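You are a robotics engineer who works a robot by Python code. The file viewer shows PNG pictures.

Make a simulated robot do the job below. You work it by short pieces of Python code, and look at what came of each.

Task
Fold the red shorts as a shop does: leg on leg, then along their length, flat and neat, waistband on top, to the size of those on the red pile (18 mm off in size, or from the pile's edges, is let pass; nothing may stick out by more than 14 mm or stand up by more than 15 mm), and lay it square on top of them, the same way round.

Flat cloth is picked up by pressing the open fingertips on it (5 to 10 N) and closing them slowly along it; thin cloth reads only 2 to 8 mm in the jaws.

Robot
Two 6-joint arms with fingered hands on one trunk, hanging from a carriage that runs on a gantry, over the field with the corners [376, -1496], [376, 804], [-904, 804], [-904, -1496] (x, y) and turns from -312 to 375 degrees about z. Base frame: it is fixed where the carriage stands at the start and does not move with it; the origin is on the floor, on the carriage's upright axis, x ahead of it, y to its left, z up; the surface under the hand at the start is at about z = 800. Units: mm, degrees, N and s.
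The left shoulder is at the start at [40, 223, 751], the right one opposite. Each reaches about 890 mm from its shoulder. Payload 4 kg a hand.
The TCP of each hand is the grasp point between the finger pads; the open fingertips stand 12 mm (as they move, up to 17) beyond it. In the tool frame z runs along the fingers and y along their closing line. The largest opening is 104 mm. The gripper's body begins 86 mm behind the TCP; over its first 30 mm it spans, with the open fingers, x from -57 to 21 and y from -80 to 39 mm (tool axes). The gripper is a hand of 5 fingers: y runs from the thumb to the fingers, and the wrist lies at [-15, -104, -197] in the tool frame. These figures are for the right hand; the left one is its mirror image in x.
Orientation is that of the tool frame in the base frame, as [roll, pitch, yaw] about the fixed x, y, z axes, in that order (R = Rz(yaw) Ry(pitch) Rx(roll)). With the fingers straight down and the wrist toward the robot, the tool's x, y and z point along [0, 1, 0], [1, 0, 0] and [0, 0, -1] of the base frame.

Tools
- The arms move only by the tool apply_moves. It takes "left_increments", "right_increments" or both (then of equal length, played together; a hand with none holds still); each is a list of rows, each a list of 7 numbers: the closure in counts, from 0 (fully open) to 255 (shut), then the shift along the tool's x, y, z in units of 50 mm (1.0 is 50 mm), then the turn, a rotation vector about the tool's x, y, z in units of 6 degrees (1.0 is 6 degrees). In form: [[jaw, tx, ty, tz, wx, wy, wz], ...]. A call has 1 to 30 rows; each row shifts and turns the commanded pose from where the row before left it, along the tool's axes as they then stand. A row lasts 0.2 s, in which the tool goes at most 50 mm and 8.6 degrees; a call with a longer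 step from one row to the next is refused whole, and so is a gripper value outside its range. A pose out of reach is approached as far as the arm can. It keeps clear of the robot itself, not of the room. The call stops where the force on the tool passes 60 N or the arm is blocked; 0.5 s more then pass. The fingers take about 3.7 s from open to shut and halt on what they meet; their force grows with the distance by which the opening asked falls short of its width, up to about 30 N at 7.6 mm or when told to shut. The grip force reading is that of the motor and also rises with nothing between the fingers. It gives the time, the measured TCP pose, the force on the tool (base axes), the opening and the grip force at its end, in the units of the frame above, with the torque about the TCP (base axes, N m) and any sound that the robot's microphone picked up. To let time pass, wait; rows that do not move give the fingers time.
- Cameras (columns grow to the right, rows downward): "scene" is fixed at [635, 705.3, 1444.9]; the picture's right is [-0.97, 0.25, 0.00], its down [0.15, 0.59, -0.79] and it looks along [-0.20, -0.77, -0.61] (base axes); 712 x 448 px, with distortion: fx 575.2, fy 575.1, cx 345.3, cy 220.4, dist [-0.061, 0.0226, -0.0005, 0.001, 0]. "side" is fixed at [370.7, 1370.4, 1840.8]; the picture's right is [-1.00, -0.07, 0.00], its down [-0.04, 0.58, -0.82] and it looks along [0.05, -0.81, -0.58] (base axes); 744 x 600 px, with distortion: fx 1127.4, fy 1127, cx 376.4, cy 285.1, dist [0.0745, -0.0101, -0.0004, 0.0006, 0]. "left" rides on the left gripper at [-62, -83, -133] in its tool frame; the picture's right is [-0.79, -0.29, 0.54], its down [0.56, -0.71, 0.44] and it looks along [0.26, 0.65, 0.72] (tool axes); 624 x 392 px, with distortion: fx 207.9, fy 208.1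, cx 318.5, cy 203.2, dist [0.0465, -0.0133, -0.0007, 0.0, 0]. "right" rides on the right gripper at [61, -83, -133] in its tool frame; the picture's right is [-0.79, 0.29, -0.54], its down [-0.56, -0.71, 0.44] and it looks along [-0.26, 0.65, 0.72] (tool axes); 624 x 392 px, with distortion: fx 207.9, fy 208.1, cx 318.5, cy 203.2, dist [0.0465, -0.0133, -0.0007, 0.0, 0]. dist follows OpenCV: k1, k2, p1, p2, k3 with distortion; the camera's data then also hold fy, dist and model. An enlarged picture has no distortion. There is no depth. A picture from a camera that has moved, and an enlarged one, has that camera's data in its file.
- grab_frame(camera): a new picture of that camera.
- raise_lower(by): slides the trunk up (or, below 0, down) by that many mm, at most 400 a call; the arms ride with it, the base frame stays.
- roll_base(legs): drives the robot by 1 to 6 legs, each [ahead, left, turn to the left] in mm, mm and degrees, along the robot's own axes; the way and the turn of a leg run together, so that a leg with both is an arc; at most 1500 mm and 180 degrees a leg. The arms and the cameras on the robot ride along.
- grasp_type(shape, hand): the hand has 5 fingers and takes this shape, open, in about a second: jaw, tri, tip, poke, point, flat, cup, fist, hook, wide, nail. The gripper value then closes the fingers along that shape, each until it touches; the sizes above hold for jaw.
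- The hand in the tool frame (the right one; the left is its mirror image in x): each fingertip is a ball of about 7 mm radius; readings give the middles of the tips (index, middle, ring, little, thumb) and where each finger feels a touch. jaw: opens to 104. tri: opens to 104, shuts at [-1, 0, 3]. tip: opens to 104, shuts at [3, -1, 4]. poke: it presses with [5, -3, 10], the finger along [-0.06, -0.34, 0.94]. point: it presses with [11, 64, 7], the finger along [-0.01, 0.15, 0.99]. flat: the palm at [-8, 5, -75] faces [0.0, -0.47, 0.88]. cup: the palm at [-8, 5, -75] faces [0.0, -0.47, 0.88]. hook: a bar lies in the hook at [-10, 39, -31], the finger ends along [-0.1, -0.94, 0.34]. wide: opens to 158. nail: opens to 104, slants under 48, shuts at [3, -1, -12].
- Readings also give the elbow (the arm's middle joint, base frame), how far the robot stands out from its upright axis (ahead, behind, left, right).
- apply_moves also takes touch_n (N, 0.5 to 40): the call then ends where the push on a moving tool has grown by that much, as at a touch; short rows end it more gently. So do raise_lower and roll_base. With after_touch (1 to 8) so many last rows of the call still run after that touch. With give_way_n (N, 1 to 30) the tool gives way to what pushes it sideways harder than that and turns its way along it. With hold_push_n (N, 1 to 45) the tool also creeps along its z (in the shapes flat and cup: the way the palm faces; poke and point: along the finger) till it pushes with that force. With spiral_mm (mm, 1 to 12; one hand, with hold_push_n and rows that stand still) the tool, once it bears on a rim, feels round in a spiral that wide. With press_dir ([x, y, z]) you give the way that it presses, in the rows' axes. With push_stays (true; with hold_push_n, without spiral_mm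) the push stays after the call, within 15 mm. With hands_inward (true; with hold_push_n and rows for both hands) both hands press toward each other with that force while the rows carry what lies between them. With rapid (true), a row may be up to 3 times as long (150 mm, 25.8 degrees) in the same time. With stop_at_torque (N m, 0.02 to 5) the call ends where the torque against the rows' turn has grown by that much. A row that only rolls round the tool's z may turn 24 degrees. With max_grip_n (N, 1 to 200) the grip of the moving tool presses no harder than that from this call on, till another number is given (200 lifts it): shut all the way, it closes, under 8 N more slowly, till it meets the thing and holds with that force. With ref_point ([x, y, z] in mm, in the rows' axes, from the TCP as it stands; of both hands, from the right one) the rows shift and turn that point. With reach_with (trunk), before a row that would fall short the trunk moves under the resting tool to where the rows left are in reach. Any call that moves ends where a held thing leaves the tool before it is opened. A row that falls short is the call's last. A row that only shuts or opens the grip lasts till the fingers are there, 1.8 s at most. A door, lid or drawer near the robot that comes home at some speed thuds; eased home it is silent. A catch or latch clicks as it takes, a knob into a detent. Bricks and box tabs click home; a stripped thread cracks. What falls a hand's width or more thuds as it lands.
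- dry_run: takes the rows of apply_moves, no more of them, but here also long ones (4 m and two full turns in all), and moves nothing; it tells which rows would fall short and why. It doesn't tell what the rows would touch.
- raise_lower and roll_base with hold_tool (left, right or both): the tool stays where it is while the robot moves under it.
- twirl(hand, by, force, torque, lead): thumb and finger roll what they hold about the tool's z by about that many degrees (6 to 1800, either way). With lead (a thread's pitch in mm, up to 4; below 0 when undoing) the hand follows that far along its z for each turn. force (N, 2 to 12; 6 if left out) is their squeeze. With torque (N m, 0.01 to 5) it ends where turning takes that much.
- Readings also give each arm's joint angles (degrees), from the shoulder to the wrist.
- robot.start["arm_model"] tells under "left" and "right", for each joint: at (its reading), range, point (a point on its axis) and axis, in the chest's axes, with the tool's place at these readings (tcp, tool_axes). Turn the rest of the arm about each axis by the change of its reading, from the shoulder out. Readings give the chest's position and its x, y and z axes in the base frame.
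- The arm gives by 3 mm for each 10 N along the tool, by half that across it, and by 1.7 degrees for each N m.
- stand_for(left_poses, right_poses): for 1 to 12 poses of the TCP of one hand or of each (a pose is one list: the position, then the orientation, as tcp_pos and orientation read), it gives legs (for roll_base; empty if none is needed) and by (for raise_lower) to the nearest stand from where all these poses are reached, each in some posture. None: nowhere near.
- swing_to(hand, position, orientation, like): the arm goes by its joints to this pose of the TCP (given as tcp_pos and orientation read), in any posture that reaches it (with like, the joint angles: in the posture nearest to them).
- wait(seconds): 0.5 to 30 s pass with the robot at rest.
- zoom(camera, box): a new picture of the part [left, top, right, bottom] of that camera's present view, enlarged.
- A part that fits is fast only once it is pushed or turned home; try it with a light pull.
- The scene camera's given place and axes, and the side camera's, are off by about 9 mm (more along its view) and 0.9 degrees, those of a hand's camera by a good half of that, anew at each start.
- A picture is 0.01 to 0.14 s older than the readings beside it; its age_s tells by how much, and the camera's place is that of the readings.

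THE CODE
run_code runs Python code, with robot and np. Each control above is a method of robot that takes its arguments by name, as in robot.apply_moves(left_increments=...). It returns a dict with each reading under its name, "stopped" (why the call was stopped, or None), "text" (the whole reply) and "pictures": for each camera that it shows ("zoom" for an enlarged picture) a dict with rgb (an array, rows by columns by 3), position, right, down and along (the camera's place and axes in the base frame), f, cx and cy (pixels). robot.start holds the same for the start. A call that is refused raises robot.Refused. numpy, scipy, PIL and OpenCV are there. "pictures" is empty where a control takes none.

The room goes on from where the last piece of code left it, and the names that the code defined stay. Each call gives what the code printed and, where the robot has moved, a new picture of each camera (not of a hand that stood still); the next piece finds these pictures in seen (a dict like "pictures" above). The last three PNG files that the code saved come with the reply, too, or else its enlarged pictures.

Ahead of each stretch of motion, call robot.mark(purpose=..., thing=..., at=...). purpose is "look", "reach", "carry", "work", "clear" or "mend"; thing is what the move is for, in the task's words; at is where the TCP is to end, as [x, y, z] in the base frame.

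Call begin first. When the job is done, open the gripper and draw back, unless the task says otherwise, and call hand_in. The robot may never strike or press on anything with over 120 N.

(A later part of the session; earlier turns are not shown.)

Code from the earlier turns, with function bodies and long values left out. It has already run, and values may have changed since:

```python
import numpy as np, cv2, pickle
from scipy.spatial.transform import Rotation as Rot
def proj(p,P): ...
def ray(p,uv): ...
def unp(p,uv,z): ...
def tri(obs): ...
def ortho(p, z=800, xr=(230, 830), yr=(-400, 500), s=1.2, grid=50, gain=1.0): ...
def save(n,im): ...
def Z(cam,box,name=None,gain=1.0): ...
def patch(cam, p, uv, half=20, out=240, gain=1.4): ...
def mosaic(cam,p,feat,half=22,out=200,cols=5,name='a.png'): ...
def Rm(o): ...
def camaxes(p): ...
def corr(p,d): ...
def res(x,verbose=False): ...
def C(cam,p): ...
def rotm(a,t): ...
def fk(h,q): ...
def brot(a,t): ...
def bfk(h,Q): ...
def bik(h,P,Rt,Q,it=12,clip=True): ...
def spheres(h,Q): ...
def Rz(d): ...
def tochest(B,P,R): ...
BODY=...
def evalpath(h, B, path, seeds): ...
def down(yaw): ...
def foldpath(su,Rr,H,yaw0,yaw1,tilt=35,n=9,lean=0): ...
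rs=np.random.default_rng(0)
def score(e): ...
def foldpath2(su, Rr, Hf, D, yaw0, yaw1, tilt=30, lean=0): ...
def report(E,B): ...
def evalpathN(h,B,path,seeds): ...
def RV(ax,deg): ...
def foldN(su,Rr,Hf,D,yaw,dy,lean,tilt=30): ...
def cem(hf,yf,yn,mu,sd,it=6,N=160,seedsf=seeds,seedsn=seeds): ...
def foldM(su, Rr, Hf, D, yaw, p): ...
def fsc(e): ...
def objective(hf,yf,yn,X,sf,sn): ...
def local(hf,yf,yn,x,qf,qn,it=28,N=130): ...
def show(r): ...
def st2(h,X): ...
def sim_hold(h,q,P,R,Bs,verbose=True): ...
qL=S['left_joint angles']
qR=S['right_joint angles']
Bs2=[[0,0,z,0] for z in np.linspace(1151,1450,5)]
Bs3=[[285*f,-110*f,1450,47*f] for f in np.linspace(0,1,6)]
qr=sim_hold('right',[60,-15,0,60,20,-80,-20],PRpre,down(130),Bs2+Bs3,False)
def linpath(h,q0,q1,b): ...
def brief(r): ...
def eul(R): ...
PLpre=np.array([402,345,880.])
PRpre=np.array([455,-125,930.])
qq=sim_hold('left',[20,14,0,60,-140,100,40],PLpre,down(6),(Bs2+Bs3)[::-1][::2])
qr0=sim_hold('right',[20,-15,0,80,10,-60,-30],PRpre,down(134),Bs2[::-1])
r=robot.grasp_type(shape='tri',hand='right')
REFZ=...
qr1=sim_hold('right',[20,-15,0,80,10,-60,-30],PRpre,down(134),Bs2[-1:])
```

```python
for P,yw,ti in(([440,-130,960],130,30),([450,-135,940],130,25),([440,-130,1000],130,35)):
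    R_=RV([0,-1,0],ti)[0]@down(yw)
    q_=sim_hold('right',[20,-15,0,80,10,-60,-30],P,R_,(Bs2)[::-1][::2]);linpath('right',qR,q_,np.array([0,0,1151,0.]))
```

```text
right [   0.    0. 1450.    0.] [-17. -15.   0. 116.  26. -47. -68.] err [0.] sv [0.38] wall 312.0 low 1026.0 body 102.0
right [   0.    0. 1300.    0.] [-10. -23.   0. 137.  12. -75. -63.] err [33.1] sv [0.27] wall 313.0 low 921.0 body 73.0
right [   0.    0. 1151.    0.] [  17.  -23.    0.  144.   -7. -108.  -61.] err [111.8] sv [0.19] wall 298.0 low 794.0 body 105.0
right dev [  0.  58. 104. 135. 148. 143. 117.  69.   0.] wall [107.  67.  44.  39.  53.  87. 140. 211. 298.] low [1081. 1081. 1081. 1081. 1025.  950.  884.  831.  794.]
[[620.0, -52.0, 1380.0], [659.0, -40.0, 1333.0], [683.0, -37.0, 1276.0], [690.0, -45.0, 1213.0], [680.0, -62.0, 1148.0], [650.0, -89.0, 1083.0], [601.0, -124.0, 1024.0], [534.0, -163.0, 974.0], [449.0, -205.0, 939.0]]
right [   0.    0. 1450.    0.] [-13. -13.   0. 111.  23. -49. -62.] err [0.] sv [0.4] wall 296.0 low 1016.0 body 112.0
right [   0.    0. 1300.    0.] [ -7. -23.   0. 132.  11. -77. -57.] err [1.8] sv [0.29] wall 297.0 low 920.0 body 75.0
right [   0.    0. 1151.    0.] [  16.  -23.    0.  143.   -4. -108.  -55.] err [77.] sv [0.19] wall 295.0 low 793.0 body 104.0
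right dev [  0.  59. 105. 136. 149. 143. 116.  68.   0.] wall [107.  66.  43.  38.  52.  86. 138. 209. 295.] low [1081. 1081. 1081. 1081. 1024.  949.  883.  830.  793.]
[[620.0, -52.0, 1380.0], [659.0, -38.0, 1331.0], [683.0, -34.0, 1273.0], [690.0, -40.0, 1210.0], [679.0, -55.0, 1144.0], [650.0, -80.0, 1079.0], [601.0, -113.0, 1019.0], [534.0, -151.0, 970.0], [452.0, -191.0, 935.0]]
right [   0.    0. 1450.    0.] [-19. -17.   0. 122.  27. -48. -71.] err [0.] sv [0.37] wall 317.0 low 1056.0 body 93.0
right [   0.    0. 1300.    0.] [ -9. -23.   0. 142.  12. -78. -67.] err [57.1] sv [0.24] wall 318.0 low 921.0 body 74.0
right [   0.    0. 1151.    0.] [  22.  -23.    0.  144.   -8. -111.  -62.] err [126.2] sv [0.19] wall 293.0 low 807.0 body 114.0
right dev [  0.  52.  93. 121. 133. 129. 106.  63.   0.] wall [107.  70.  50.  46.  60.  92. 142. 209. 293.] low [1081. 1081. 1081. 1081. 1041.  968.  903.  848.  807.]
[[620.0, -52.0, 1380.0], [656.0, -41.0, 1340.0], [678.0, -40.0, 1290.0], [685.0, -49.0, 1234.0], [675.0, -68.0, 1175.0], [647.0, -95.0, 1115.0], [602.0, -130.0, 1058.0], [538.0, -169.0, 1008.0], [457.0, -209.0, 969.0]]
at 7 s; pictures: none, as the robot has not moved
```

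```python
from scipy.spatial.transform import Slerp
ST=r
def pose(h,st=None):
    st=st or ST;return np.array(st[h+'_tcp_pos'],float),Rm(st[h+'_orientation'])
def rows_from(p0,R0,poses,jaws):
    rows=[];p,R=p0,R0
    for (P,Rn),j in zip(poses,jaws):
        rows.append([float(j)]+(R.T@(P-p)/50).tolist()+(np.degrees(Rot.from_matrix(R.T@Rn).as_rotvec())/6).tolist());p,R=P,Rn
    return rows
def spline(keys,n,ease=True,ts=None):
    # keys: list of (P,R); smooth curve through them, n poses (without the first)
    from scipy.interpolate import PchipInterpolator
    Ps=np.array([k[0] for k in keys],float)
    if ts is None:
        d=np.linalg.norm(np.diff(Ps,axis=0),axis=1)+1e-3;ts=np.concatenate([[0],np.cumsum(d)])/d.sum()
    t=np.linspace(0,1,n+1)[1:]
    if ease: t=0.45*t+0.55*(3*t**2-2*t**3)
    t=np.clip(t,0,1);ts=np.array(ts,float);ts[-1]=1
    P=PchipInterpolator(ts,Ps)(t);Rs=Slerp(ts,Rot.from_matrix([k[1] for k in keys]))(t).as_matrix()
    return list(zip(P,Rs))
p,R=pose('right')
ps=spline([(p,R),(np.array([455,-125,1230.]),down(110))],8)
d=robot.dry_run(right_increments=rows_from(p,R,ps,[0]*8));print(d['text'])
```

```text
right hand would fall short: row 1, 2, 3, 4, 5, 6, 7, 8 (row 1: joint 3 at its end (1 is at the shoulder); short by 18.0 mm and 1.0 degrees; no clear posture reaches the last pose from here; it does with the tool turned by [27.0, -13.0, 0.0] degrees about the base axes; with reach_with the robot looks for a place from which the rows are in reach)
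right fingertips at the last pose, as now bent (base frame): [[506.0, -95.0, 1227.0], [514.0, -114.0, 1226.0], [458.0, -152.0, 1282.0], [459.0, -168.0, 1287.0], [400.0, -145.0, 1228.0]]
at 7 s; pictures: scene, side
```

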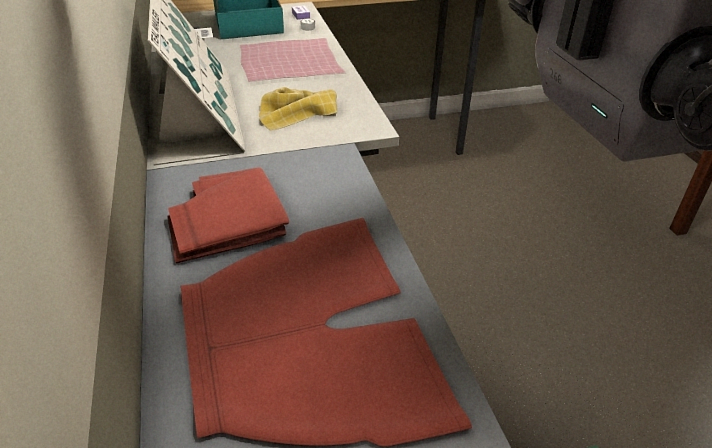

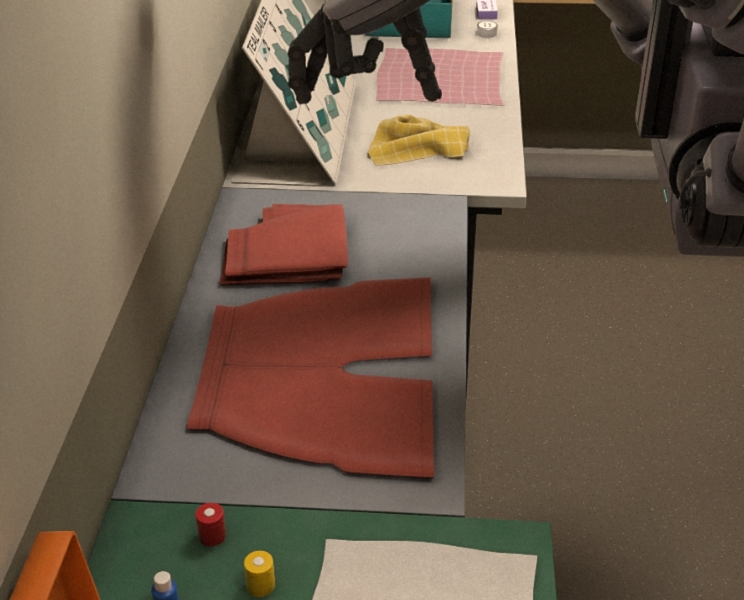

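```python
N=4000
Qs=np.stack([rs.uniform(10,80,N),rs.uniform(-18,15,N),np.zeros(N),rs.uniform(80,135,N),rs.uniform(-20,40,N),rs.uniform(-110,-60,N),rs.uniform(-70,20,N)],1)
p_,R_,_,_=bfk('right',Qs);wall=np.full(N,999.);low=wall.copy()
for f in np.linspace(0,1,9):
    Sp,rr=spheres('right',np.array(qR)+(Qs-np.array(qR))*f);wall=np.minimum(wall,(785-Sp[...,0]-rr).min(1))
low=(Sp[...,2]+1151-rr).min(1)
Q2,e2,_=bik('right',p_-[0,0,299],R_,Qs,it=20)
Sp2,_=spheres('right',Q2);Sw=Sp2@Rz(47).T+[285,-110,1450];wall2=(785-Sw[...,0]-rr).min(1)
Pend=(p_-[0,0,299])@Rz(47).T+[285,-110,1450]
ang=np.degrees(Rot.from_matrix(down(181.5).T@Rz(47)@R_).magnitude())
cost=np.linalg.norm(Pend-[696,275,850],axis=1)+2*ang
ok=(wall>35)&(low>850)&(e2<1)&(wall2>30)&(p_[:,2]+1151>900)
for i in np.where(ok)[0][np.argsort(cost[ok])][:6]: print(Qs[i].round(0),(p_[i]+[0,0,1151]).round(0),eul(R_[i]),'wall',wall[i].round(0),wall2[i].round(0),'low',low[i].round(0),'end',Pend[i].round(0),ang[i].round(0),Q2[i].round(0))
print(ok.sum())
```

```text
[ 57. -17.   0. 132.  26. -97.  -2.] [ 524.  -71. 1288.] [120.84, -1.65, 129.69] wall 68.0 34.0 low 935.0 end [ 694.  225. 1288.] 59.0 [  6. -13.   0. 134.  45. -62. -35.]
[  65.   -8.    0.  133.   38. -102.  -23.] [ 504.  -93. 1325.] [122.03, 31.33, 131.75] wall 79.0 35.0 low 973.0 end [ 697.  195. 1325.] 65.0 [  9.  -8.   0. 142.  46. -71. -58.]
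[ 64. -13.   0. 134.  24. -94. -24.] [ 510. -114. 1352.] [110.42, 24.9, 117.93] wall 76.0 41.0 low 967.0 end [ 717.  185. 1352.] 72.0 [  6. -11.   0. 143.  43. -57. -56.]
[ 69. -14.   0. 127.  29. -97. -37.] [ 530.  -85. 1363.] [115.18, 39.55, 124.15] wall 80.0 39.0 low 995.0 end [ 709.  219. 1363.] 72.0 [ 14. -16.   0. 140.  41. -71. -69.]
[ 63. -15.   0. 132.  24. -88. -10.] [ 511.  -96. 1372.] [106.99, 9.57, 122.72] wall 73.0 41.0 low 967.0 end [ 704.  199. 1372.] 73.0 [  7. -12.   0. 142.  47. -54. -43.]
[ 67. -16.   0. 127.  37. -89.  -4.] [ 498.  -32. 1381.] [110.99, 7.17, 139.52] wall 77.0 40.0 low 986.0 end [ 648.  232. 1381.] 70.0 [ 14. -16.   0. 139.  54. -69. -39.]
14
at 7 s; pictures: none, as the robot has not moved
```

```python
for P,yw,ti in(([530,-160,930],130,18),([520,-150,930],135,20),([510,-170,940],135,22)):
    R_=RV([0,-1,0],ti)[0]@down(yw)
    q_=sim_hold('right',[-40,-15,0,110,10,-40,-30],P,R_,(Bs2+Bs3)[::-1][::2]);linpath('right',qR,q_,np.array([0,0,1151,0.]))
```

```text
right [ 285. -110. 1450.   47.] [-66. -23.   0. 128.  12.  -8. -44.] err [53.3] sv [0.12] wall 196.0 low 1017.0 body 88.0
right [ 171.  -66. 1450.   28.] [-43.  -7.   0. 125.   3. -30. -25.] err [0.] sv [0.39] wall 209.0 low 1018.0 body 140.0
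right [  57.  -22. 1450.    9.] [-13.  -2.   0. 110.  19. -50. -42.] err [0.] sv [0.4] wall 209.0 low 1018.0 body 157.0
right [   0.    0. 1450.    0.] [  3.  -7.   0.  95.  22. -54. -52.] err [0.] sv [0.42] wall 209.0 low 1018.0 body 153.0
right [   0.    0. 1300.    0.] [  8. -10.   0. 116.  15. -79. -43.] err [0.] sv [0.37] wall 209.0 low 908.0 body 144.0
right [   0.    0. 1151.    0.] [  25.  -13.    0.  126.   11. -105.  -36.] err [0.] sv [0.27] wall 209.0 low 799.0 body 156.0
right dev [  0.  52.  92. 117. 128. 121.  97.  56.   0.] wall [107.  64.  36.  23.  27.  48.  87. 141. 209.] low [1081. 1081. 1081. 1081. 1047.  973.  905.  846.  799.]
[[620.0, -52.0, 1380.0], [660.0, -45.0, 1332.0], [688.0, -46.0, 1275.0], [702.0, -54.0, 1212.0], [699.0, -68.0, 1147.0], [680.0, -88.0, 1082.0], [645.0, -111.0, 1021.0], [594.0, -135.0, 970.0], [530.0, -160.0, 930.0]]
right [ 285. -110. 1450.   47.] [-66. -23.   0. 130.  28. -11. -66.] err [58.9] sv [0.15] wall 204.0 low 1015.0 body 85.0
right [ 171.  -66. 1450.   28.] [-44.  -9.   0. 126.   9. -30. -37.] err [0.] sv [0.38] wall 221.0 low 1016.0 body 132.0
right [  57.  -22. 1450.    9.] [-14.  -3.   0. 112.  22. -50. -50.] err [0.] sv [0.4] wall 221.0 low 1016.0 body 153.0
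right [   0.    0. 1450.    0.] [  1.  -7.   0.  97.  25. -55. -59.] err [0.] sv [0.42] wall 221.0 low 1016.0 body 149.0
right [   0.    0. 1300.    0.] [  7. -11.   0. 118.  17. -80. -49.] err [0.] sv [0.36] wall 221.0 low 907.0 body 138.0
right [   0.    0. 1151.    0.] [  24.  -15.    0.  128.   12. -106.  -41.] err [0.] sv [0.26] wall 221.0 low 797.0 body 148.0
right dev [  0.  52.  93. 119. 129. 123.  99.  57.   0.] wall [107.  65.  38.  26.  32.  55.  95. 151. 221.] low [1081. 1081. 1081. 1081. 1044.  970.  902.  843.  797.]
[[620.0, -52.0, 1380.0], [660.0, -42.0, 1331.0], [686.0, -41.0, 1273.0], [698.0, -47.0, 1210.0], [694.0, -60.0, 1144.0], [674.0, -78.0, 1080.0], [637.0, -100.0, 1020.0], [585.0, -125.0, 969.0], [520.0, -150.0, 930.0]]
right [ 285. -110. 1450.   47.] [-66. -23.   0. 133.  46.  -8. -80.] err [78.6] sv [0.12] wall 194.0 low 1022.0 body 81.0
right [ 171.  -66. 1450.   28.] [-49.  -6.   0. 128.  10. -26. -36.] err [0.] sv [0.33] wall 233.0 low 1023.0 body 144.0
right [  57.  -22. 1450.    9.] [-18.   0.   0. 115.  25. -48. -49.] err [0.] sv [0.38] wall 233.0 low 1023.0 body 167.0
right [   0.    0. 1450.    0.] [ -1.  -4.   0. 102.  28. -55. -59.] err [0.] sv [0.41] wall 233.0 low 1023.0 body 159.0
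right [   0.    0. 1300.    0.] [  5.  -7.   0. 122.  21. -80. -48.] err [0.] sv [0.34] wall 233.0 low 901.0 body 153.0
right [   0.    0. 1151.    0.] [  23.   -9.    0.  133.   18. -106.  -38.] err [0.] sv [0.23] wall 233.0 low 788.0 body 168.0
right dev [  0.  53.  95. 123. 134. 127. 102.  59.   0.] wall [107.  64.  35.  23.  29.  55.  98. 159. 233.] low [1081. 1081. 1081. 1081. 1040.  964.  894.  834.  788.]
[[620.0, -52.0, 1380.0], [661.0, -47.0, 1333.0], [689.0, -51.0, 1277.0], [702.0, -63.0, 1214.0], [698.0, -81.0, 1148.0], [676.0, -102.0, 1084.0], [636.0, -126.0, 1025.0], [580.0, -149.0, 975.0], [510.0, -170.0, 940.0]]
at 7 s; pictures: none, as the robot has not moved
```

```python
def simpath(h,q,ps,b,step=1,verbose=True):
    Q=np.array([q],float);b=np.array([b],float);out=[]
    for i,(P,R) in enumerate(ps):
        Pc,Rc,Rb=tochest(b,np.array(P,float),R);Q,e,s_=bik(h,Pc,Rc,Q,it=12)
        Sp,r=spheres(h,Q);Sw=Sp[0]@Rb[0].T+b[0,:3];out.append(Sw)
        body=(np.linalg.norm(Sp[0,3:,None]-BODY[None,:,:3],axis=-1)-r[3:,None]-BODY[:,3]).min()
        if verbose and (i%step==0 or i==len(ps)-1): print(h,np.round(P),Q[0].round(0),'err',e.round(1),'sv',s_.round(2),'wall',(785-Sw[:,0]-r).min().round(0),'low',(Sw[:9,2]-r[:9]).min().round(0),'body',body.round(0))
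    return Q[0],np.array(out),r
B1=np.array([285,-110,1450,47.])
for q in([55,-12,0,134,28,-97,-5],[45,-15,0,134,25,-100,-10]):
    q=np.array(q,float);p_,R_,_,_=fk('right',q);P=p_+[0,0,1151];print(P.round(0),eul(R_))
    linpath('right',qR,q,np.array([0,0,1151,0.]))
    q2=sim_hold('right',q,P,R_,Bs2[::2])
    Pe=Rz(47)@(P-[0,0,1450])+B1[:3];Re=Rz(47)@R_
    simpath('right',q2,spline([(Pe,Re),(np.array([690,270,900.]),down(181.5)),(np.array([696,272,825.]),down(181.5))],8,False),B1)
```

```text
[ 525.  -96. 1270.] [122.33, 3.4, 127.07]
right dev [ 0. 26. 44. 54. 58. 54. 44. 26.  0.] wall [107.  81.  66.  63.  72.  95. 131. 177. 234.] low [1081. 1081. 1081. 1081. 1081. 1079. 1024.  971.  921.]
[[620.0, -52.0, 1380.0], [649.0, -34.0, 1379.0], [667.0, -26.0, 1374.0], [674.0, -25.0, 1365.0], [670.0, -33.0, 1352.0], [652.0, -46.0, 1336.0], [623.0, -62.0, 1316.0], [580.0, -79.0, 1294.0], [525.0, -96.0, 1270.0]]
right [   0.    0. 1151.    0.] [ 55. -12.   0. 134.  28. -97.  -5.] err [0.] sv [0.25] wall 234.0 low 921.0 body 136.0
right [   0.    0. 1300.    0.] [ 27. -13.   0. 140.  32. -81. -20.] err [0.] sv [0.24] wall 234.0 low 954.0 body 159.0
right [   0.    0. 1450.    0.] [  4.  -8.   0. 134.  45. -59. -38.] err [0.] sv [0.29] wall 234.0 low 1051.0 body 148.0
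right [ 705.  223. 1215.] [  4. -13.   0. 130.  39. -65. -42.] err [0.] sv [0.32] wall 31.0 low 1056.0 body 126.0
right [ 698.  236. 1160.] [  5. -17.   0. 123.  33. -68. -45.] err [0.] sv [0.35] wall 35.0 low 1063.0 body 112.0
right [ 694.  247. 1104.] [  6. -19.   0. 115.  26. -70. -47.] err [0.] sv [0.39] wall 35.0 low 1068.0 body 105.0
right [ 692.  256. 1049.] [  8. -20.   0. 106.  20. -69. -48.] err [0.] sv [0.42] wall 33.0 low 1073.0 body 104.0
right [690. 263. 993.] [ 11. -20.   0.  94.  15. -67. -48.] err [0.] sv [0.46] wall 30.0 low 1078.0 body 108.0
right [690. 268. 937.] [ 16. -20.   0.  80.  10. -64. -46.] err [0.] sv [0.47] wall 26.0 low 1039.0 body 116.0
right [691. 271. 881.] [ 21. -18.   0.  64.   8. -58. -45.] err [0.] sv [0.38] wall 23.0 low 991.0 body 129.0
right [696. 272. 825.] [ 26. -16.   0.  47.  13. -45. -48.] err [0.] sv [0.25] wall 17.0 low 934.0 body 148.0
[ 537.  -92. 1175.] [132.43, 0.41, 127.07]
right dev [ 0. 41. 70. 89. 95. 90. 72. 42.  0.] wall [107.  76.  58.  51.  58.  78. 113. 161. 220.] low [1081. 1081. 1081. 1081. 1081. 1043.  983.  927.  875.]
[[620.0, -52.0, 1380.0], [652.0, -32.0, 1364.0], [672.0, -21.0, 1344.0], [681.0, -19.0, 1319.0], [678.0, -24.0, 1292.0], [662.0, -36.0, 1262.0], [633.0, -53.0, 1231.0], [591.0, -72.0, 1202.0], [537.0, -92.0, 1175.0]]
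right [   0.    0. 1151.    0.] [  45.  -15.    0.  134.   25. -100.  -10.] err [0.] sv [0.24] wall 220.0 low 875.0 body 170.0
right [   0.    0. 1300.    0.] [ 19. -14.   0. 135.  30. -81. -25.] err [0.] sv [0.27] wall 220.0 low 934.0 body 142.0
right [   0.    0. 1450.    0.] [  2.  -9.   0. 125.  42. -58. -41.] err [0.] sv [0.34] wall 220.0 low 1049.0 body 142.0
right [ 709.  232. 1132.] [  3. -13.   0. 120.  36. -63. -44.] err [0.] sv [0.36] wall 24.0 low 1055.0 body 126.0
right [ 701.  243. 1088.] [  5. -16.   0. 113.  30. -66. -46.] err [0.] sv [0.39] wall 29.0 low 1062.0 body 115.0
right [ 696.  253. 1045.] [  7. -18.   0. 106.  23. -67. -47.] err [0.] sv [0.42] wall 30.0 low 1068.0 body 110.0
right [ 693.  260. 1001.] [ 10. -19.   0.  97.  18. -66. -47.] err [0.] sv [0.45] wall 29.0 low 1073.0 body 109.0
right [691. 266. 957.] [ 13. -20.   0.  86.  13. -65. -47.] err [0.] sv [0.46] wall 27.0 low 1052.0 body 113.0
right [690. 269. 914.] [ 18. -19.   0.  73.   8. -62. -45.] err [0.] sv [0.44] wall 24.0 low 1020.0 body 121.0
right [691. 271. 869.] [ 21. -18.   0.  61.   9. -55. -45.] err [0.] sv [0.36] wall 22.0 low 979.0 body 133.0
right [696. 272. 825.] [ 26. -16.   0.  47.  13. -45. -48.] err [0.] sv [0.25] wall 17.0 low 934.0 body 148.0
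at 7 s; pictures: none, as the robot has not moved
```

```python
def short(r,hs=('left','right')):
    global ST;ST=r
    print('t',r['t'],'stopped',r['stopped'],'chest',r['chest position'],r['robot x, y, heading'])
    for h in hs: print(h,r[h+'_tcp_pos'],r[h+'_orientation'],'F',r[h+'_ft_force'],'w',r[h+'_gripper_width'],'g',r[h+'_grip_force'],'q',r[h+'_joint angles'])
    ex=[l for l in r['text'].split('\n') if not l.startswith(('left_','right_','t:','trunk travel','robot x','stands out','chest'))]
    ex+=[l for l in r['text'].split('\n') if 'touch' in l and l.startswith(('left_','right_'))]
    if ex: print(ex)
robot.mark(purpose='reach',thing='red shorts, left hem corner',at=PLpre.tolist())
r=robot.swing_to(hand='left',position=PLpre.tolist(),orientation=eul(down(6)),like=[15,54,0,96,-88,98,110]);short(r,['left'])
robot.mark(purpose='reach',thing='red shorts, left waistband corner',at=[696,272,820])
r=robot.swing_to(hand='right',position=[522,-92,1170],orientation=[132.4,0.4,127],like=[43,-15,0,136,25,-101,-10]);short(r,['right'])
r=robot.raise_lower(by=299,hold_tool='both');short(r)
```

```text
t 10.3 stopped None chest [-0.0, 0.0, 1151.0] [-3.5, -0.7, 0.0]
left [401.8, 344.8, 880.0] [180.0, -0.2, 6.0] F [0.1, 0.4, 0.1] w 103.8 g 0.1 q [14.8, 53.7, 0.0, 95.8, -88.3, 98.0, 109.5]
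Traceback (most recent call last):
  File "code25", line 12, in <module>
    r=robot.swing_to(hand='right',position=[522,-92,1170],orientation=[132.4,0.4,127],like=[43,-15,0,136,25,-101,-10]);short(r,['right'])
Refused: it found no way there; nothing moved
at 10 s; pictures: scene, left, side
```

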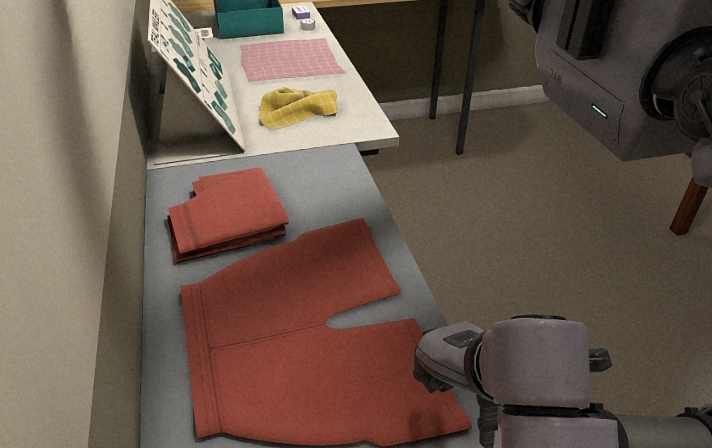

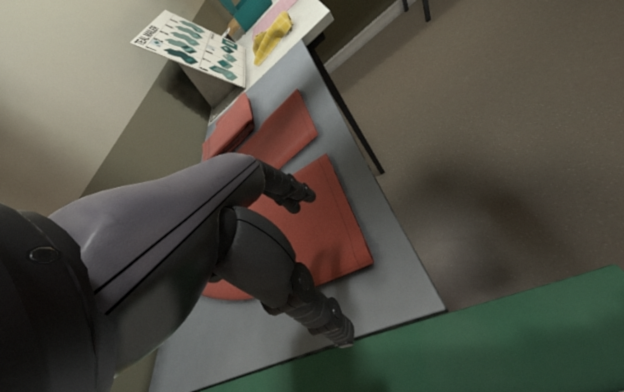

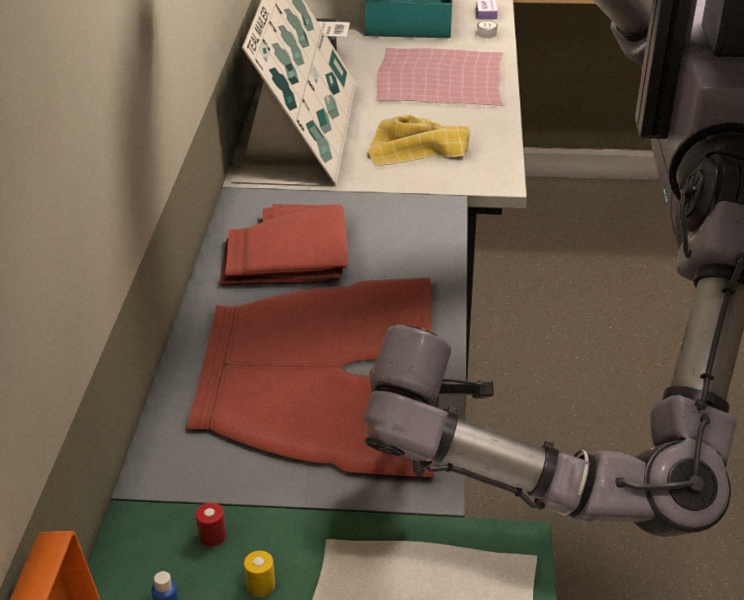

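```python
p,R=pose('right')
def bodymargin(h,q0,q1):
    Q=np.array(q0)+(np.array(q1)-np.array(q0))*np.linspace(0,1,9)[:,None];Sp,rr=spheres(h,Q)
    return (np.linalg.norm(Sp[:,2:,None]-BODY[None,None,4:7,:3],axis=-1)-rr[2:,None]-BODY[4:7,3]).min((1,2)).round(0)
for q in([43,-15,0,136,25,-101,-10],[45,-12,0,125,25,-92,-10],[50,-10,0,120,25,-85,0],[45,-5,0,120,25,-95,-10],[60,-10,0,115,25,-90,0]):
    q=np.array(q,float);p_,R_,_,_=fk('right',q);P=p_+[0,0,1151]
    d=robot.dry_run(right_increments=rows_from(p,R,[(P,R_)],[0]));print(q,P.round(0),eul(R_),bodymargin('right',qR,q));print('  ',d['text'].split('\n')[0]);linpath('right',qR,q,np.array([0,0,1151,0.]))
```

```text
[  43.  -15.    0.  136.   25. -101.  -10.] [ 528.  -95. 1162.] [133.25, 0.06, 126.87] [ -0.  48. 102. 119. 138. 157. 167. 166. 174.]
   right hand would fall short: row 1 (row 1: joint 3 at its end (1 is at the shoulder); short by 240.0 mm and 58.0 degrees; another posture of the arm reaches the last pose; with reach_with the robot looks for a place from which the rows are in reach)
right dev [ 0. 42. 72. 91. 98. 92. 74. 43.  0.] wall [107.  76.  57.  51.  58.  80. 116. 166. 228.] low [1081. 1081. 1081. 1081. 1081. 1036.  975.  918.  867.]
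[[620.0, -52.0, 1380.0], [652.0, -32.0, 1363.0], [673.0, -21.0, 1340.0], [681.0, -19.0, 1314.0], [677.0, -25.0, 1285.0], [660.0, -38.0, 1253.0], [630.0, -55.0, 1221.0], [585.0, -75.0, 1190.0], [528.0, -95.0, 1162.0]]
[ 45. -12.   0. 125.  25. -92. -10.] [ 586.  -97. 1158.] [133.76, -1.68, 124.95] [ -0.  49. 102. 122. 141. 161. 182. 199. 200.]
   right hand would fall short: row 1 (row 1: joint 3 at its end (1 is at the shoulder); short by 229.0 mm and 57.0 degrees; another posture of the arm reaches the last pose; with reach_with the robot looks for a place from which the rows are in reach)
right dev [  0.  43.  75.  95. 103.  97.  78.  45.   0.] wall [107.  72.  47.  35.  35.  48.  76. 117. 171.] low [1081. 1081. 1081. 1081. 1081. 1043.  982.  925.  872.]
[[620.0, -52.0, 1380.0], [656.0, -36.0, 1360.0], [683.0, -28.0, 1336.0], [698.0, -28.0, 1308.0], [702.0, -35.0, 1277.0], [692.0, -47.0, 1245.0], [670.0, -62.0, 1213.0], [634.0, -80.0, 1184.0], [586.0, -97.0, 1158.0]]
[ 50. -10.   0. 120.  25. -85.   0.] [ 611. -100. 1207.] [127.97, -9.84, 122.73] [ -0.  47.  98. 122. 141. 160. 180. 199. 198.]
   right hand would fall short: row 1 (row 1: joint 3 at its end (1 is at the shoulder); short by 180.0 mm and 59.0 degrees; another posture of the arm reaches the last pose; with reach_with the robot looks for a place from which the rows are in reach)
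right dev [  0.  43.  74.  93. 101.  95.  76.  44.   0.] wall [107.  71.  45.  31.  28.  38.  62.  99. 147.] low [1081. 1081. 1081. 1081. 1081. 1061. 1002.  946.  894.]
[[620.0, -52.0, 1380.0], [658.0, -37.0, 1366.0], [687.0, -31.0, 1347.0], [705.0, -32.0, 1326.0], [711.0, -39.0, 1303.0], [706.0, -52.0, 1278.0], [687.0, -67.0, 1253.0], [655.0, -84.0, 1229.0], [611.0, -100.0, 1207.0]]
[ 45.  -5.   0. 120.  25. -95. -10.] [ 607. -143. 1112.] [143.84, 0.11, 120.94] [ -0.  52. 108. 131. 153. 175. 197. 219. 234.]
   right hand would fall short: row 1 (row 1: joint 3 at its end (1 is at the shoulder); short by 283.0 mm and 47.0 degrees; another posture of the arm reaches the last pose; with reach_with the robot looks for a place from which the rows are in reach)
right dev [  0.  41.  72.  92. 100.  95.  76.  44.   0.] wall [107.  69.  42.  25.  22.  32.  56.  94. 146.] low [1081. 1081. 1081. 1081. 1081. 1041.  980.  921.  868.]
[[620.0, -52.0, 1380.0], [658.0, -47.0, 1357.0], [687.0, -50.0, 1328.0], [706.0, -60.0, 1294.0], [712.0, -75.0, 1257.0], [706.0, -93.0, 1218.0], [686.0, -112.0, 1180.0], [653.0, -129.0, 1144.0], [607.0, -143.0, 1112.0]]
[ 60. -10.   0. 115.  25. -90.   0.] [ 613.  -95. 1264.] [129.08, -6.47, 123.78] [ -0.  41.  86. 117. 133. 150. 168. 172. 167.]
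   right hand would fall short: row 1 (row 1: joint 3 at its end (1 is at the shoulder); short by 124.0 mm and 59.0 degrees; another posture of the arm reaches the last pose; with reach_with the robot looks for a place from which the rows are in reach)
right dev [ 0. 35. 61. 77. 82. 78. 63. 37.  0.] wall [107.  77.  56.  45.  43.  52.  72. 104. 144.] low [1081. 1081. 1081. 1081. 1081. 1081. 1046.  995.  946.]
[[620.0, -52.0, 1380.0], [652.0, -39.0, 1374.0], [676.0, -33.0, 1365.0], [691.0, -33.0, 1353.0], [696.0, -40.0, 1338.0], [692.0, -51.0, 1322.0], [676.0, -65.0, 1303.0], [650.0, -80.0, 1284.0], [613.0, -95.0, 1264.0]]
at 10 s; pictures: scene, side
```

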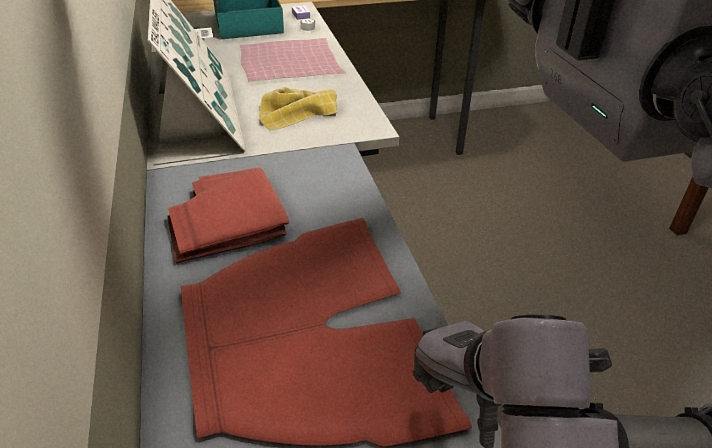

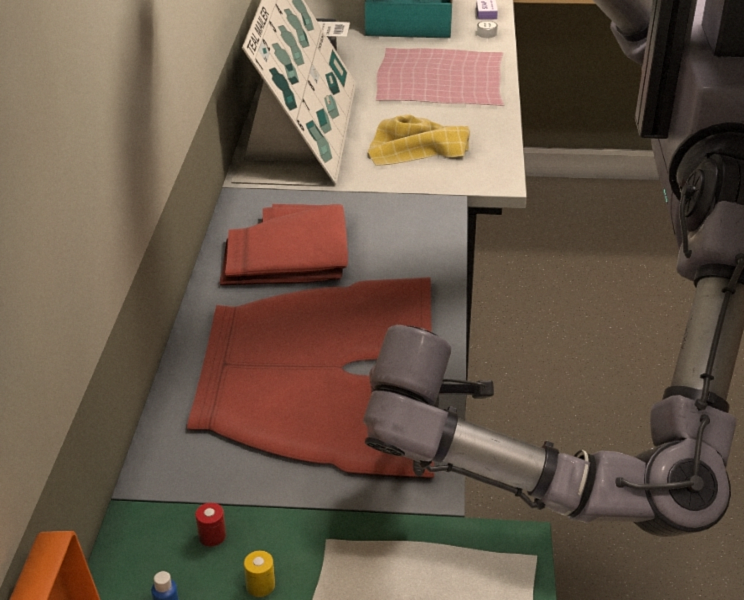

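```python
for q in([50,-10,0,130,25,-100,-5],[60,-8,0,125,20,-103,0],[80,-10,0,100,10,-105,10]):
    q=np.array(q,float);p_,R_,_,_=fk('right',q);P=p_+[0,0,1151];print(q,P.round(0),eul(R_));linpath('right',qR,q,np.array([0,0,1151,0.]))
    try:
        r=robot.swing_to(hand='right',position=P.tolist(),orientation=eul(R_),like=q.tolist());short(r,['right']);break
    except robot.Refused as e: print('refused',e)
```

```text
[  50.  -10.    0.  130.   25. -100.   -5.] [ 556. -115. 1196.] [133.86, -0.66, 123.43]
right dev [ 0. 36. 62. 79. 86. 82. 66. 39.  0.] wall [107.  77.  57.  49.  54.  71. 102. 146. 201.] low [1081. 1081. 1081. 1081. 1081. 1061. 1002.  946.  894.]
[[620.0, -52.0, 1380.0], [652.0, -39.0, 1369.0], [673.0, -35.0, 1353.0], [684.0, -39.0, 1333.0], [684.0, -49.0, 1309.0], [671.0, -64.0, 1282.0], [645.0, -81.0, 1253.0], [607.0, -99.0, 1224.0], [556.0, -115.0, 1196.0]]
refused it found no way there; nothing moved
[  60.   -8.    0.  125.   20. -103.    0.] [ 567. -140. 1254.] [133.71, -1.96, 116.88]
right dev [ 0. 26. 46. 59. 65. 63. 52. 31.  0.] wall [107.  82.  66.  60.  64.  80. 107. 146. 191.] low [1081. 1081. 1081. 1081. 1081. 1081. 1045.  994.  945.]
[[620.0, -52.0, 1380.0], [647.0, -45.0, 1379.0], [666.0, -46.0, 1373.0], [676.0, -54.0, 1362.0], [676.0, -68.0, 1347.0], [665.0, -86.0, 1328.0], [643.0, -105.0, 1306.0], [610.0, -123.0, 1280.0], [567.0, -140.0, 1254.0]]
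refused it found no way there; nothing moved
[  80.  -10.    0.  100.   10. -105.   10.] [ 616. -134. 1343.] [141.84, -11.35, 107.32]
right dev [ 0. 19. 34. 43. 47. 45. 37. 22.  0.] wall [107.  91.  80.  75.  75.  82.  95. 114. 140.] low [1081. 1081. 1081. 1081. 1081. 1081. 1081. 1081. 1060.]
[[620.0, -52.0, 1380.0], [639.0, -49.0, 1387.0], [653.0, -51.0, 1391.0], [661.0, -58.0, 1391.0], [664.0, -69.0, 1388.0], [662.0, -83.0, 1382.0], [653.0, -100.0, 1372.0], [637.0, -117.0, 1359.0], [616.0, -134.0, 1343.0]]
refused it found no way there; nothing moved
at 10 s; pictures: scene, side
```

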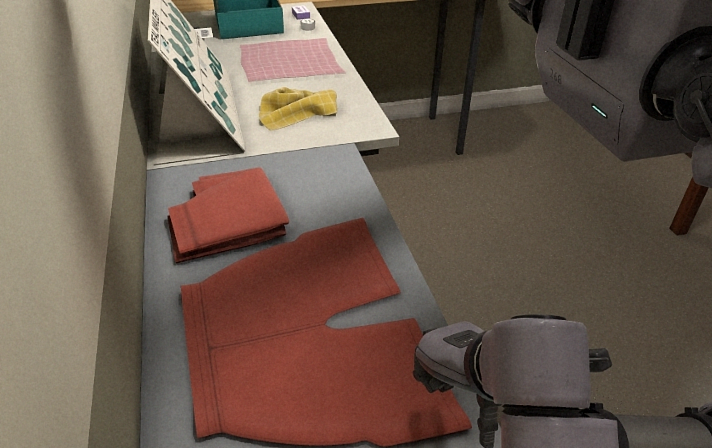

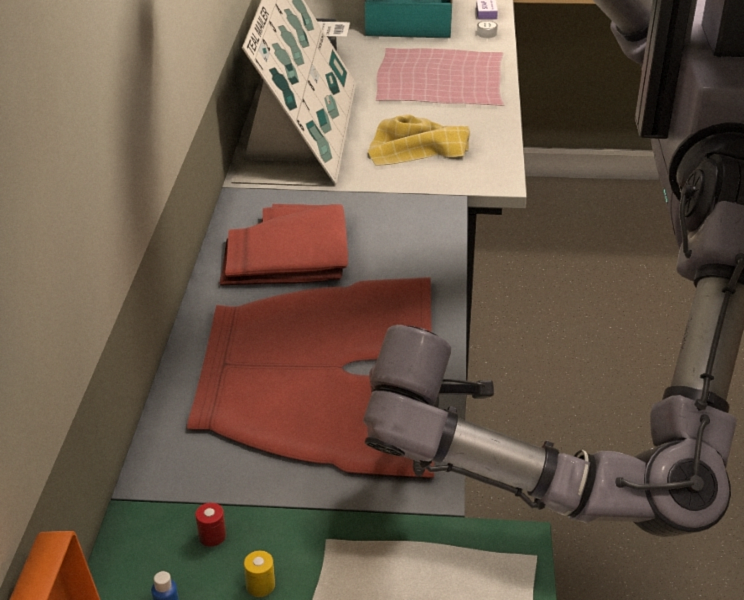

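```python
p,R=pose('right');q0=np.array(ST['right_joint angles']);print(q0,p)
def jpath(q0,q1,n,zc,pw=1.0):
    f=(np.linspace(0,1,n+1)[1:]**pw)[:,None];Q=q0+(np.array(q1)-q0)*f
    P,Rr,_,_=bfk('right',Q);return list(zip(P+[0,0,zc],Rr))
for q1,n,pw in(([45,-15,0,134,25,-100,-10],14,1),([45,-15,0,134,25,-100,-10],20,1.5),([100,-10,0,40,5,-100,15],4,1),([100,-10,0,40,5,-100,15],1,1)):
    ps=jpath(q0,q1,n,1151,pw);d=robot.dry_run(right_increments=rows_from(p,R,ps,[0]*n));print(q1,n,d['text'].split('\n')[0])
```

```text
[130.2 -19.2   0.    3.9   1.1 -96.9  19.1] [ 619.6  -52.  1380.6]
[45, -15, 0, 134, 25, -100, -10] 14 every row is in reach
[45, -15, 0, 134, 25, -100, -10] 20 every row is in reach
[100, -10, 0, 40, 5, -100, 15] 4 every row is in reach
[100, -10, 0, 40, 5, -100, 15] 1 right hand would fall short: row 1 (row 1: joint 3 at its end (1 is at the shoulder); short by 151.0 mm and 11.0 degrees; another posture of the arm reaches the last pose; with reach_with the robot looks for a place from which the rows are in reach)
at 10 s; pictures: scene, side
```

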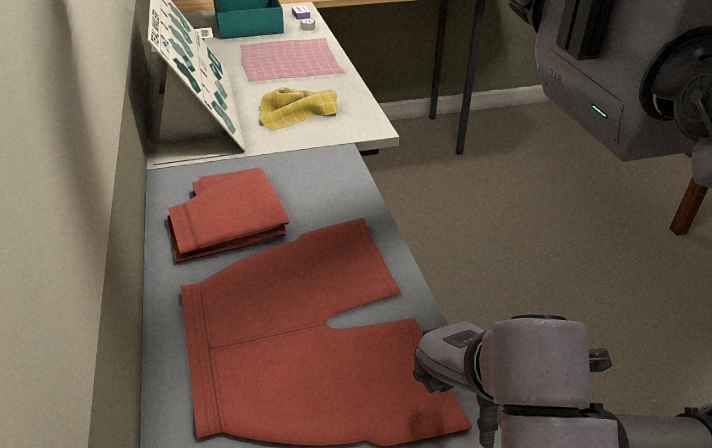

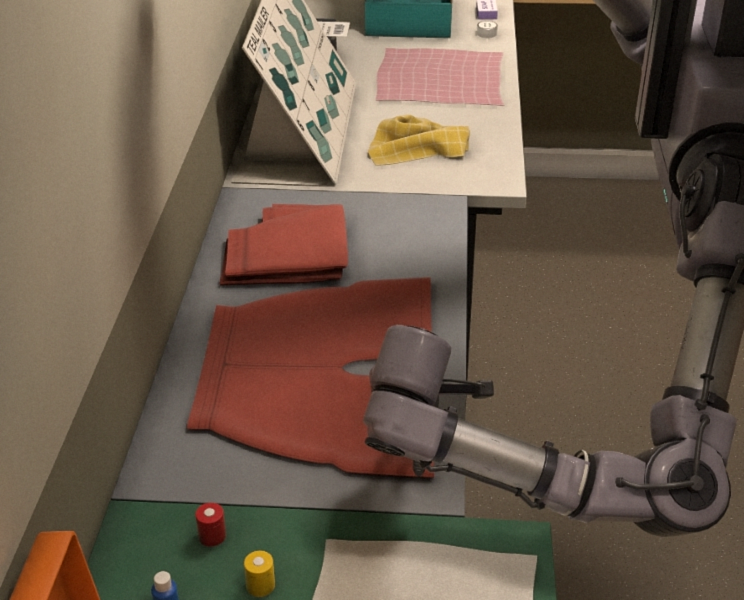

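```python
n=16;ps=jpath(q0,[44,-15,0,135,25,-100,-10],n,1151,1.25)
rows=rows_from(p,R,ps,np.round(np.linspace(0,140,n+1)[1:]));a=np.array(rows);print(np.linalg.norm(a[:,1:4],axis=1).max()*50,np.linalg.norm(a[:,4:],axis=1).max()*6)
d=robot.dry_run(right_increments=rows);print(d['text'].split('\n')[0])
if 'every row' in d['text']:
    robot.mark(purpose='reach',thing='red shorts, left waistband corner',at=[696,272,820])
    r=robot.apply_moves(right_increments=rows);short(r,['right']);print(r['right_fingertips'])
    if r['right_joint angles'][3]>100:
        r=robot.raise_lower(by=299,hold_tool='both');short(r)
```

```text
41.71618894664424 4.592725184915353
every row is in reach
t 13.9 stopped None chest [0.1, -0.1, 1150.8] [-3.5, -0.7, 0.0]
right [532.4, -93.6, 1169.9] [132.2, 0.4, 126.8] F [0.4, 0.6, -0.1] w 44.4 g 0.1 q [43.9, -15.2, 0.0, 135.2, 24.7, -100.1, -10.3]
["right joints allow a turn about the tool's z of: [0.0, -80.0]"]
[[7.5, 28.7, 3.7], [-9.6, 29.7, 3.4], [-25.8, -6.9, -55.4], [-41.7, -10.3, -63.5], [0.0, -27.6, 3.4]]
t 15.4 stopped None chest [0.1, 0.0, 1218.6] [-3.5, -0.7, 0.0]
left [402.2, 345.0, 879.5] [180.0, -0.2, 6.0] F [0.3, 0.2, 0.0] w 103.8 g 0.1 q [9.3, 49.5, 0.0, 91.8, -93.5, 93.8, 102.1]
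right [533.1, -92.6, 1169.6] [132.5, 0.2, 127.1] F [-0.3, 0.4, -0.2] w 45.5 g 0.1 q [31.8, -15.6, 0.0, 136.9, 26.2, -92.4, -16.7]
['right hand out of reach, approached as far as the arm can: row 1']
at 15 s; pictures: scene, right, side
```

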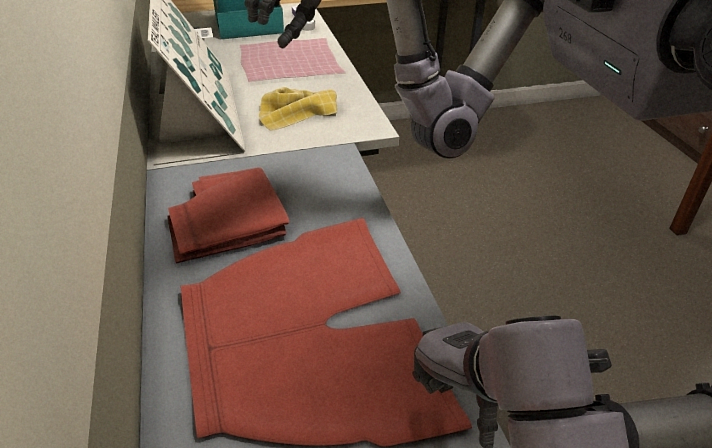

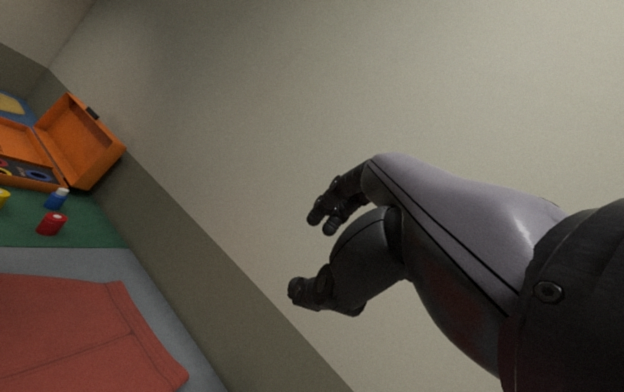

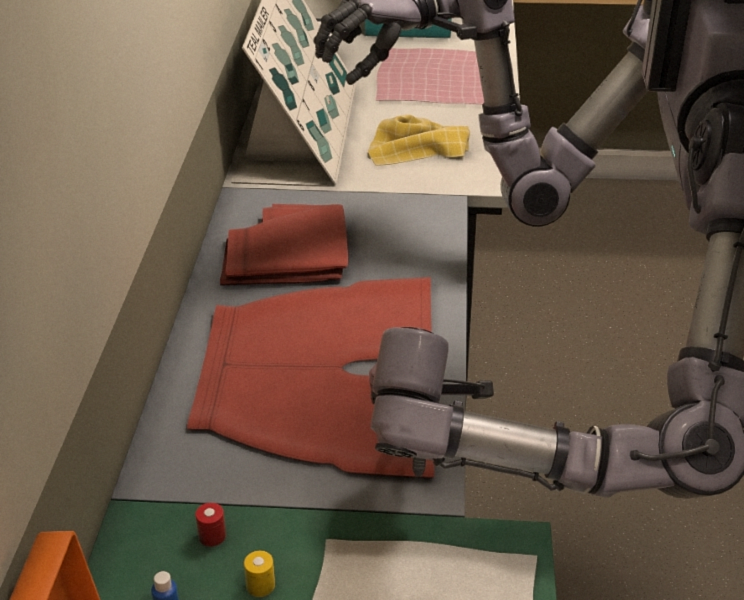

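```python
B0=np.array([0,0,1450,0.])
p,R=pose('right');p=p+[0,0,231]
ps=spline([(p,R),(np.array([520,-110,1180.]),RV([0,-1,0],22)[0]@down(132)),(np.array([478,-95,930.]),down(134.5))],14)
q_,_,_=simpath('right',ST['right_joint angles'],ps,B0,2)
r=robot.raise_lower(by=231,hold_tool='left');short(r)
p,R=pose('right');rows=rows_from(p,R,ps,[140]*14);a=np.array(rows);print(np.linalg.norm(a[:,1:4],axis=1).max()*50,np.linalg.norm(a[:,4:],axis=1).max()*6)
d=robot.dry_run(right_increments=rows);print(d['text'].split('\n')[0])
```

```text
right [ 533.  -95. 1382.] [ 30. -16.   0. 137.  26. -93. -19.] err [0.] sv [0.24] wall 223.0 low 1117.0 body 155.0
right [ 531. -102. 1324.] [ 26. -18.   0. 135.  21. -96. -28.] err [0.] sv [0.25] wall 223.0 low 1107.0 body 140.0
right [ 526. -108. 1248.] [ 20. -22.   0. 131.  11. -96. -40.] err [0.] sv [0.27] wall 223.0 low 1100.0 body 114.0
right [ 519. -110. 1164.] [ 14. -23.   0. 124.   2. -92. -51.] err [28.4] sv [0.31] wall 222.0 low 1088.0 body 101.0
right [ 508. -108. 1080.] [  9. -22.   0. 116.   6. -86. -49.] err [0.] sv [0.36] wall 226.0 low 1078.0 body 98.0
right [ 494. -103. 1005.] [  6. -19.   0. 107.   8. -81. -48.] err [0.] sv [0.41] wall 233.0 low 1068.0 body 106.0
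right [482. -97. 949.] [  5. -17.   0.  99.   9. -76. -47.] err [0.] sv [0.45] wall 240.0 low 1057.0 body 112.0
right [478. -95. 930.] [  5. -17.   0.  96.  10. -75. -47.] err [0.] sv [0.46] wall 243.0 low 1039.0 body 114.0
t 19.3 stopped None chest [-0.0, -0.0, 1449.4] [-3.5, -0.7, 0.0]
left [402.2, 344.9, 879.2] [180.0, -0.2, 6.0] F [0.2, -0.1, 0.0] w 103.8 g 0.0 q [7.9, 31.1, 0.0, 59.4, -110.5, 81.2, 71.0]
right [533.1, -93.2, 1400.6] [132.5, 0.3, 126.9] F [-0.2, 0.6, -0.3] w 45.5 g 0.1 q [31.9, -15.6, 0.0, 136.9, 26.2, -92.5, -16.7]
42.91264828868875 6.375906235559123
right hand would fall short: row 2, 3, 4, 5, 6, 7, 8, 9, 10, 11, 12, 13, 14 (row 2: the arm would meet the robot's body; short by 21.0 mm and 3.0 degrees; another posture of the arm reaches the last pose; with reach_with the robot looks for a place from which the rows are in reach)
at 19 s; pictures: scene, right, side
```

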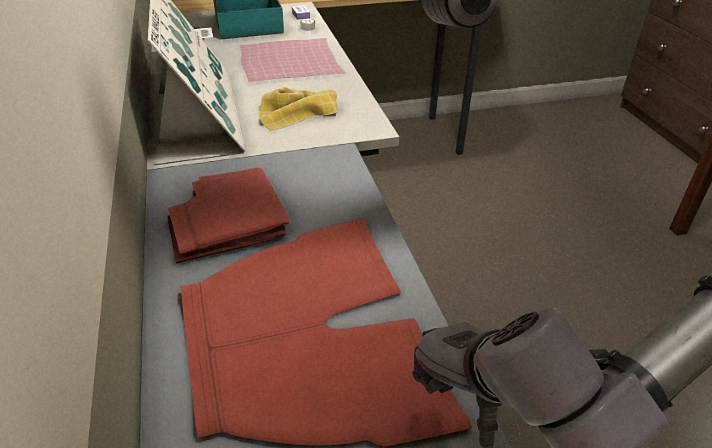

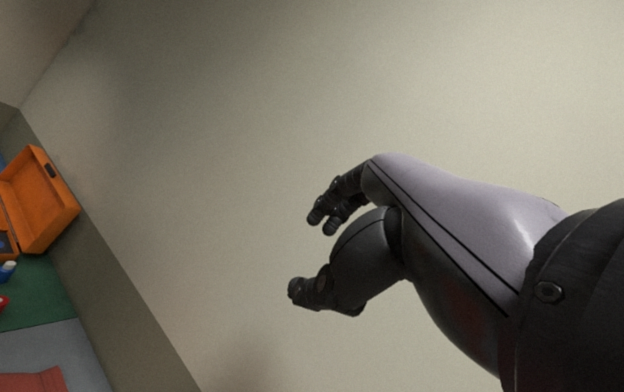

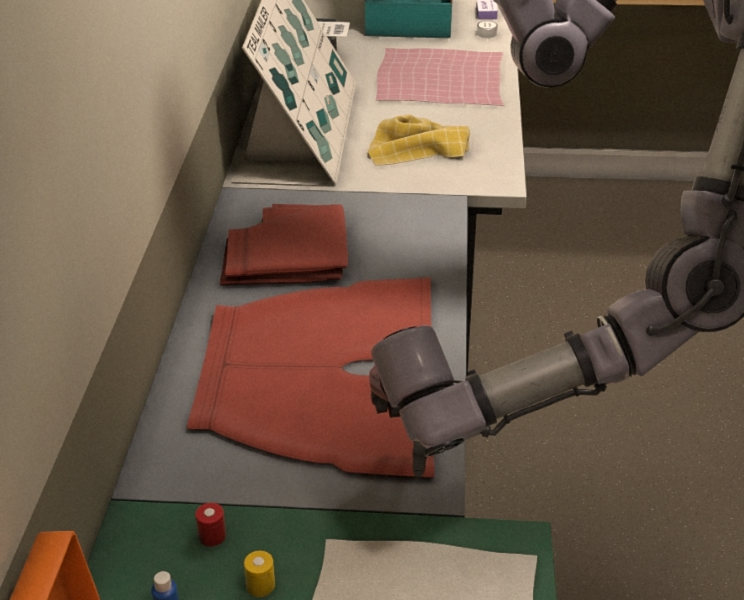

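```python
import re
q0=np.array(ST['right_joint angles']);p,R=pose('right');zc=ST['chest position'][2]
for e4 in (70,):
  for j1 in (-30,-10,0,10,20,30,45,60,80):
    qa=np.array([j1,-7,0,e4,20,-60,-40.]);Q=[q0+(qa-q0)*f for f in np.linspace(0,1,13)[1:]]+[qa+[0,-k,0,0,0,0,0] for k in range(1,16)]
    P,Rr,_,_=bfk('right',np.array(Q));d=robot.dry_run(right_increments=rows_from(p,R,list(zip(P+[0,0,zc],Rr)),[140]*len(Q)))
    t=d['text'].split('\n')[0];m=re.search(r'\(row (\d+): ([^;]*);',t)
    print(j1,e4,(Q[int(m.group(1))-1][:2].round(0),m.group(2)) if m else t)
```

```text
-30 70 (array([ 27., -15.]), "the arm would meet the robot's body")
-10 70 (array([ 25., -14.]), "the arm would meet the robot's body")
0 70 (array([ 21., -13.]), "the arm would meet the robot's body")
10 70 (array([ 10., -12.]), "the arm would meet the robot's body")
20 70 (array([ 20., -13.]), "the arm would meet the robot's body")
30 70 (array([ 30., -16.]), "the arm would meet the robot's body")
45 70 (array([ 45., -21.]), "the arm would meet the robot's body")
60 70 every row is in reach
80 70 every row is in reach
at 19 s; pictures: scene, side
```

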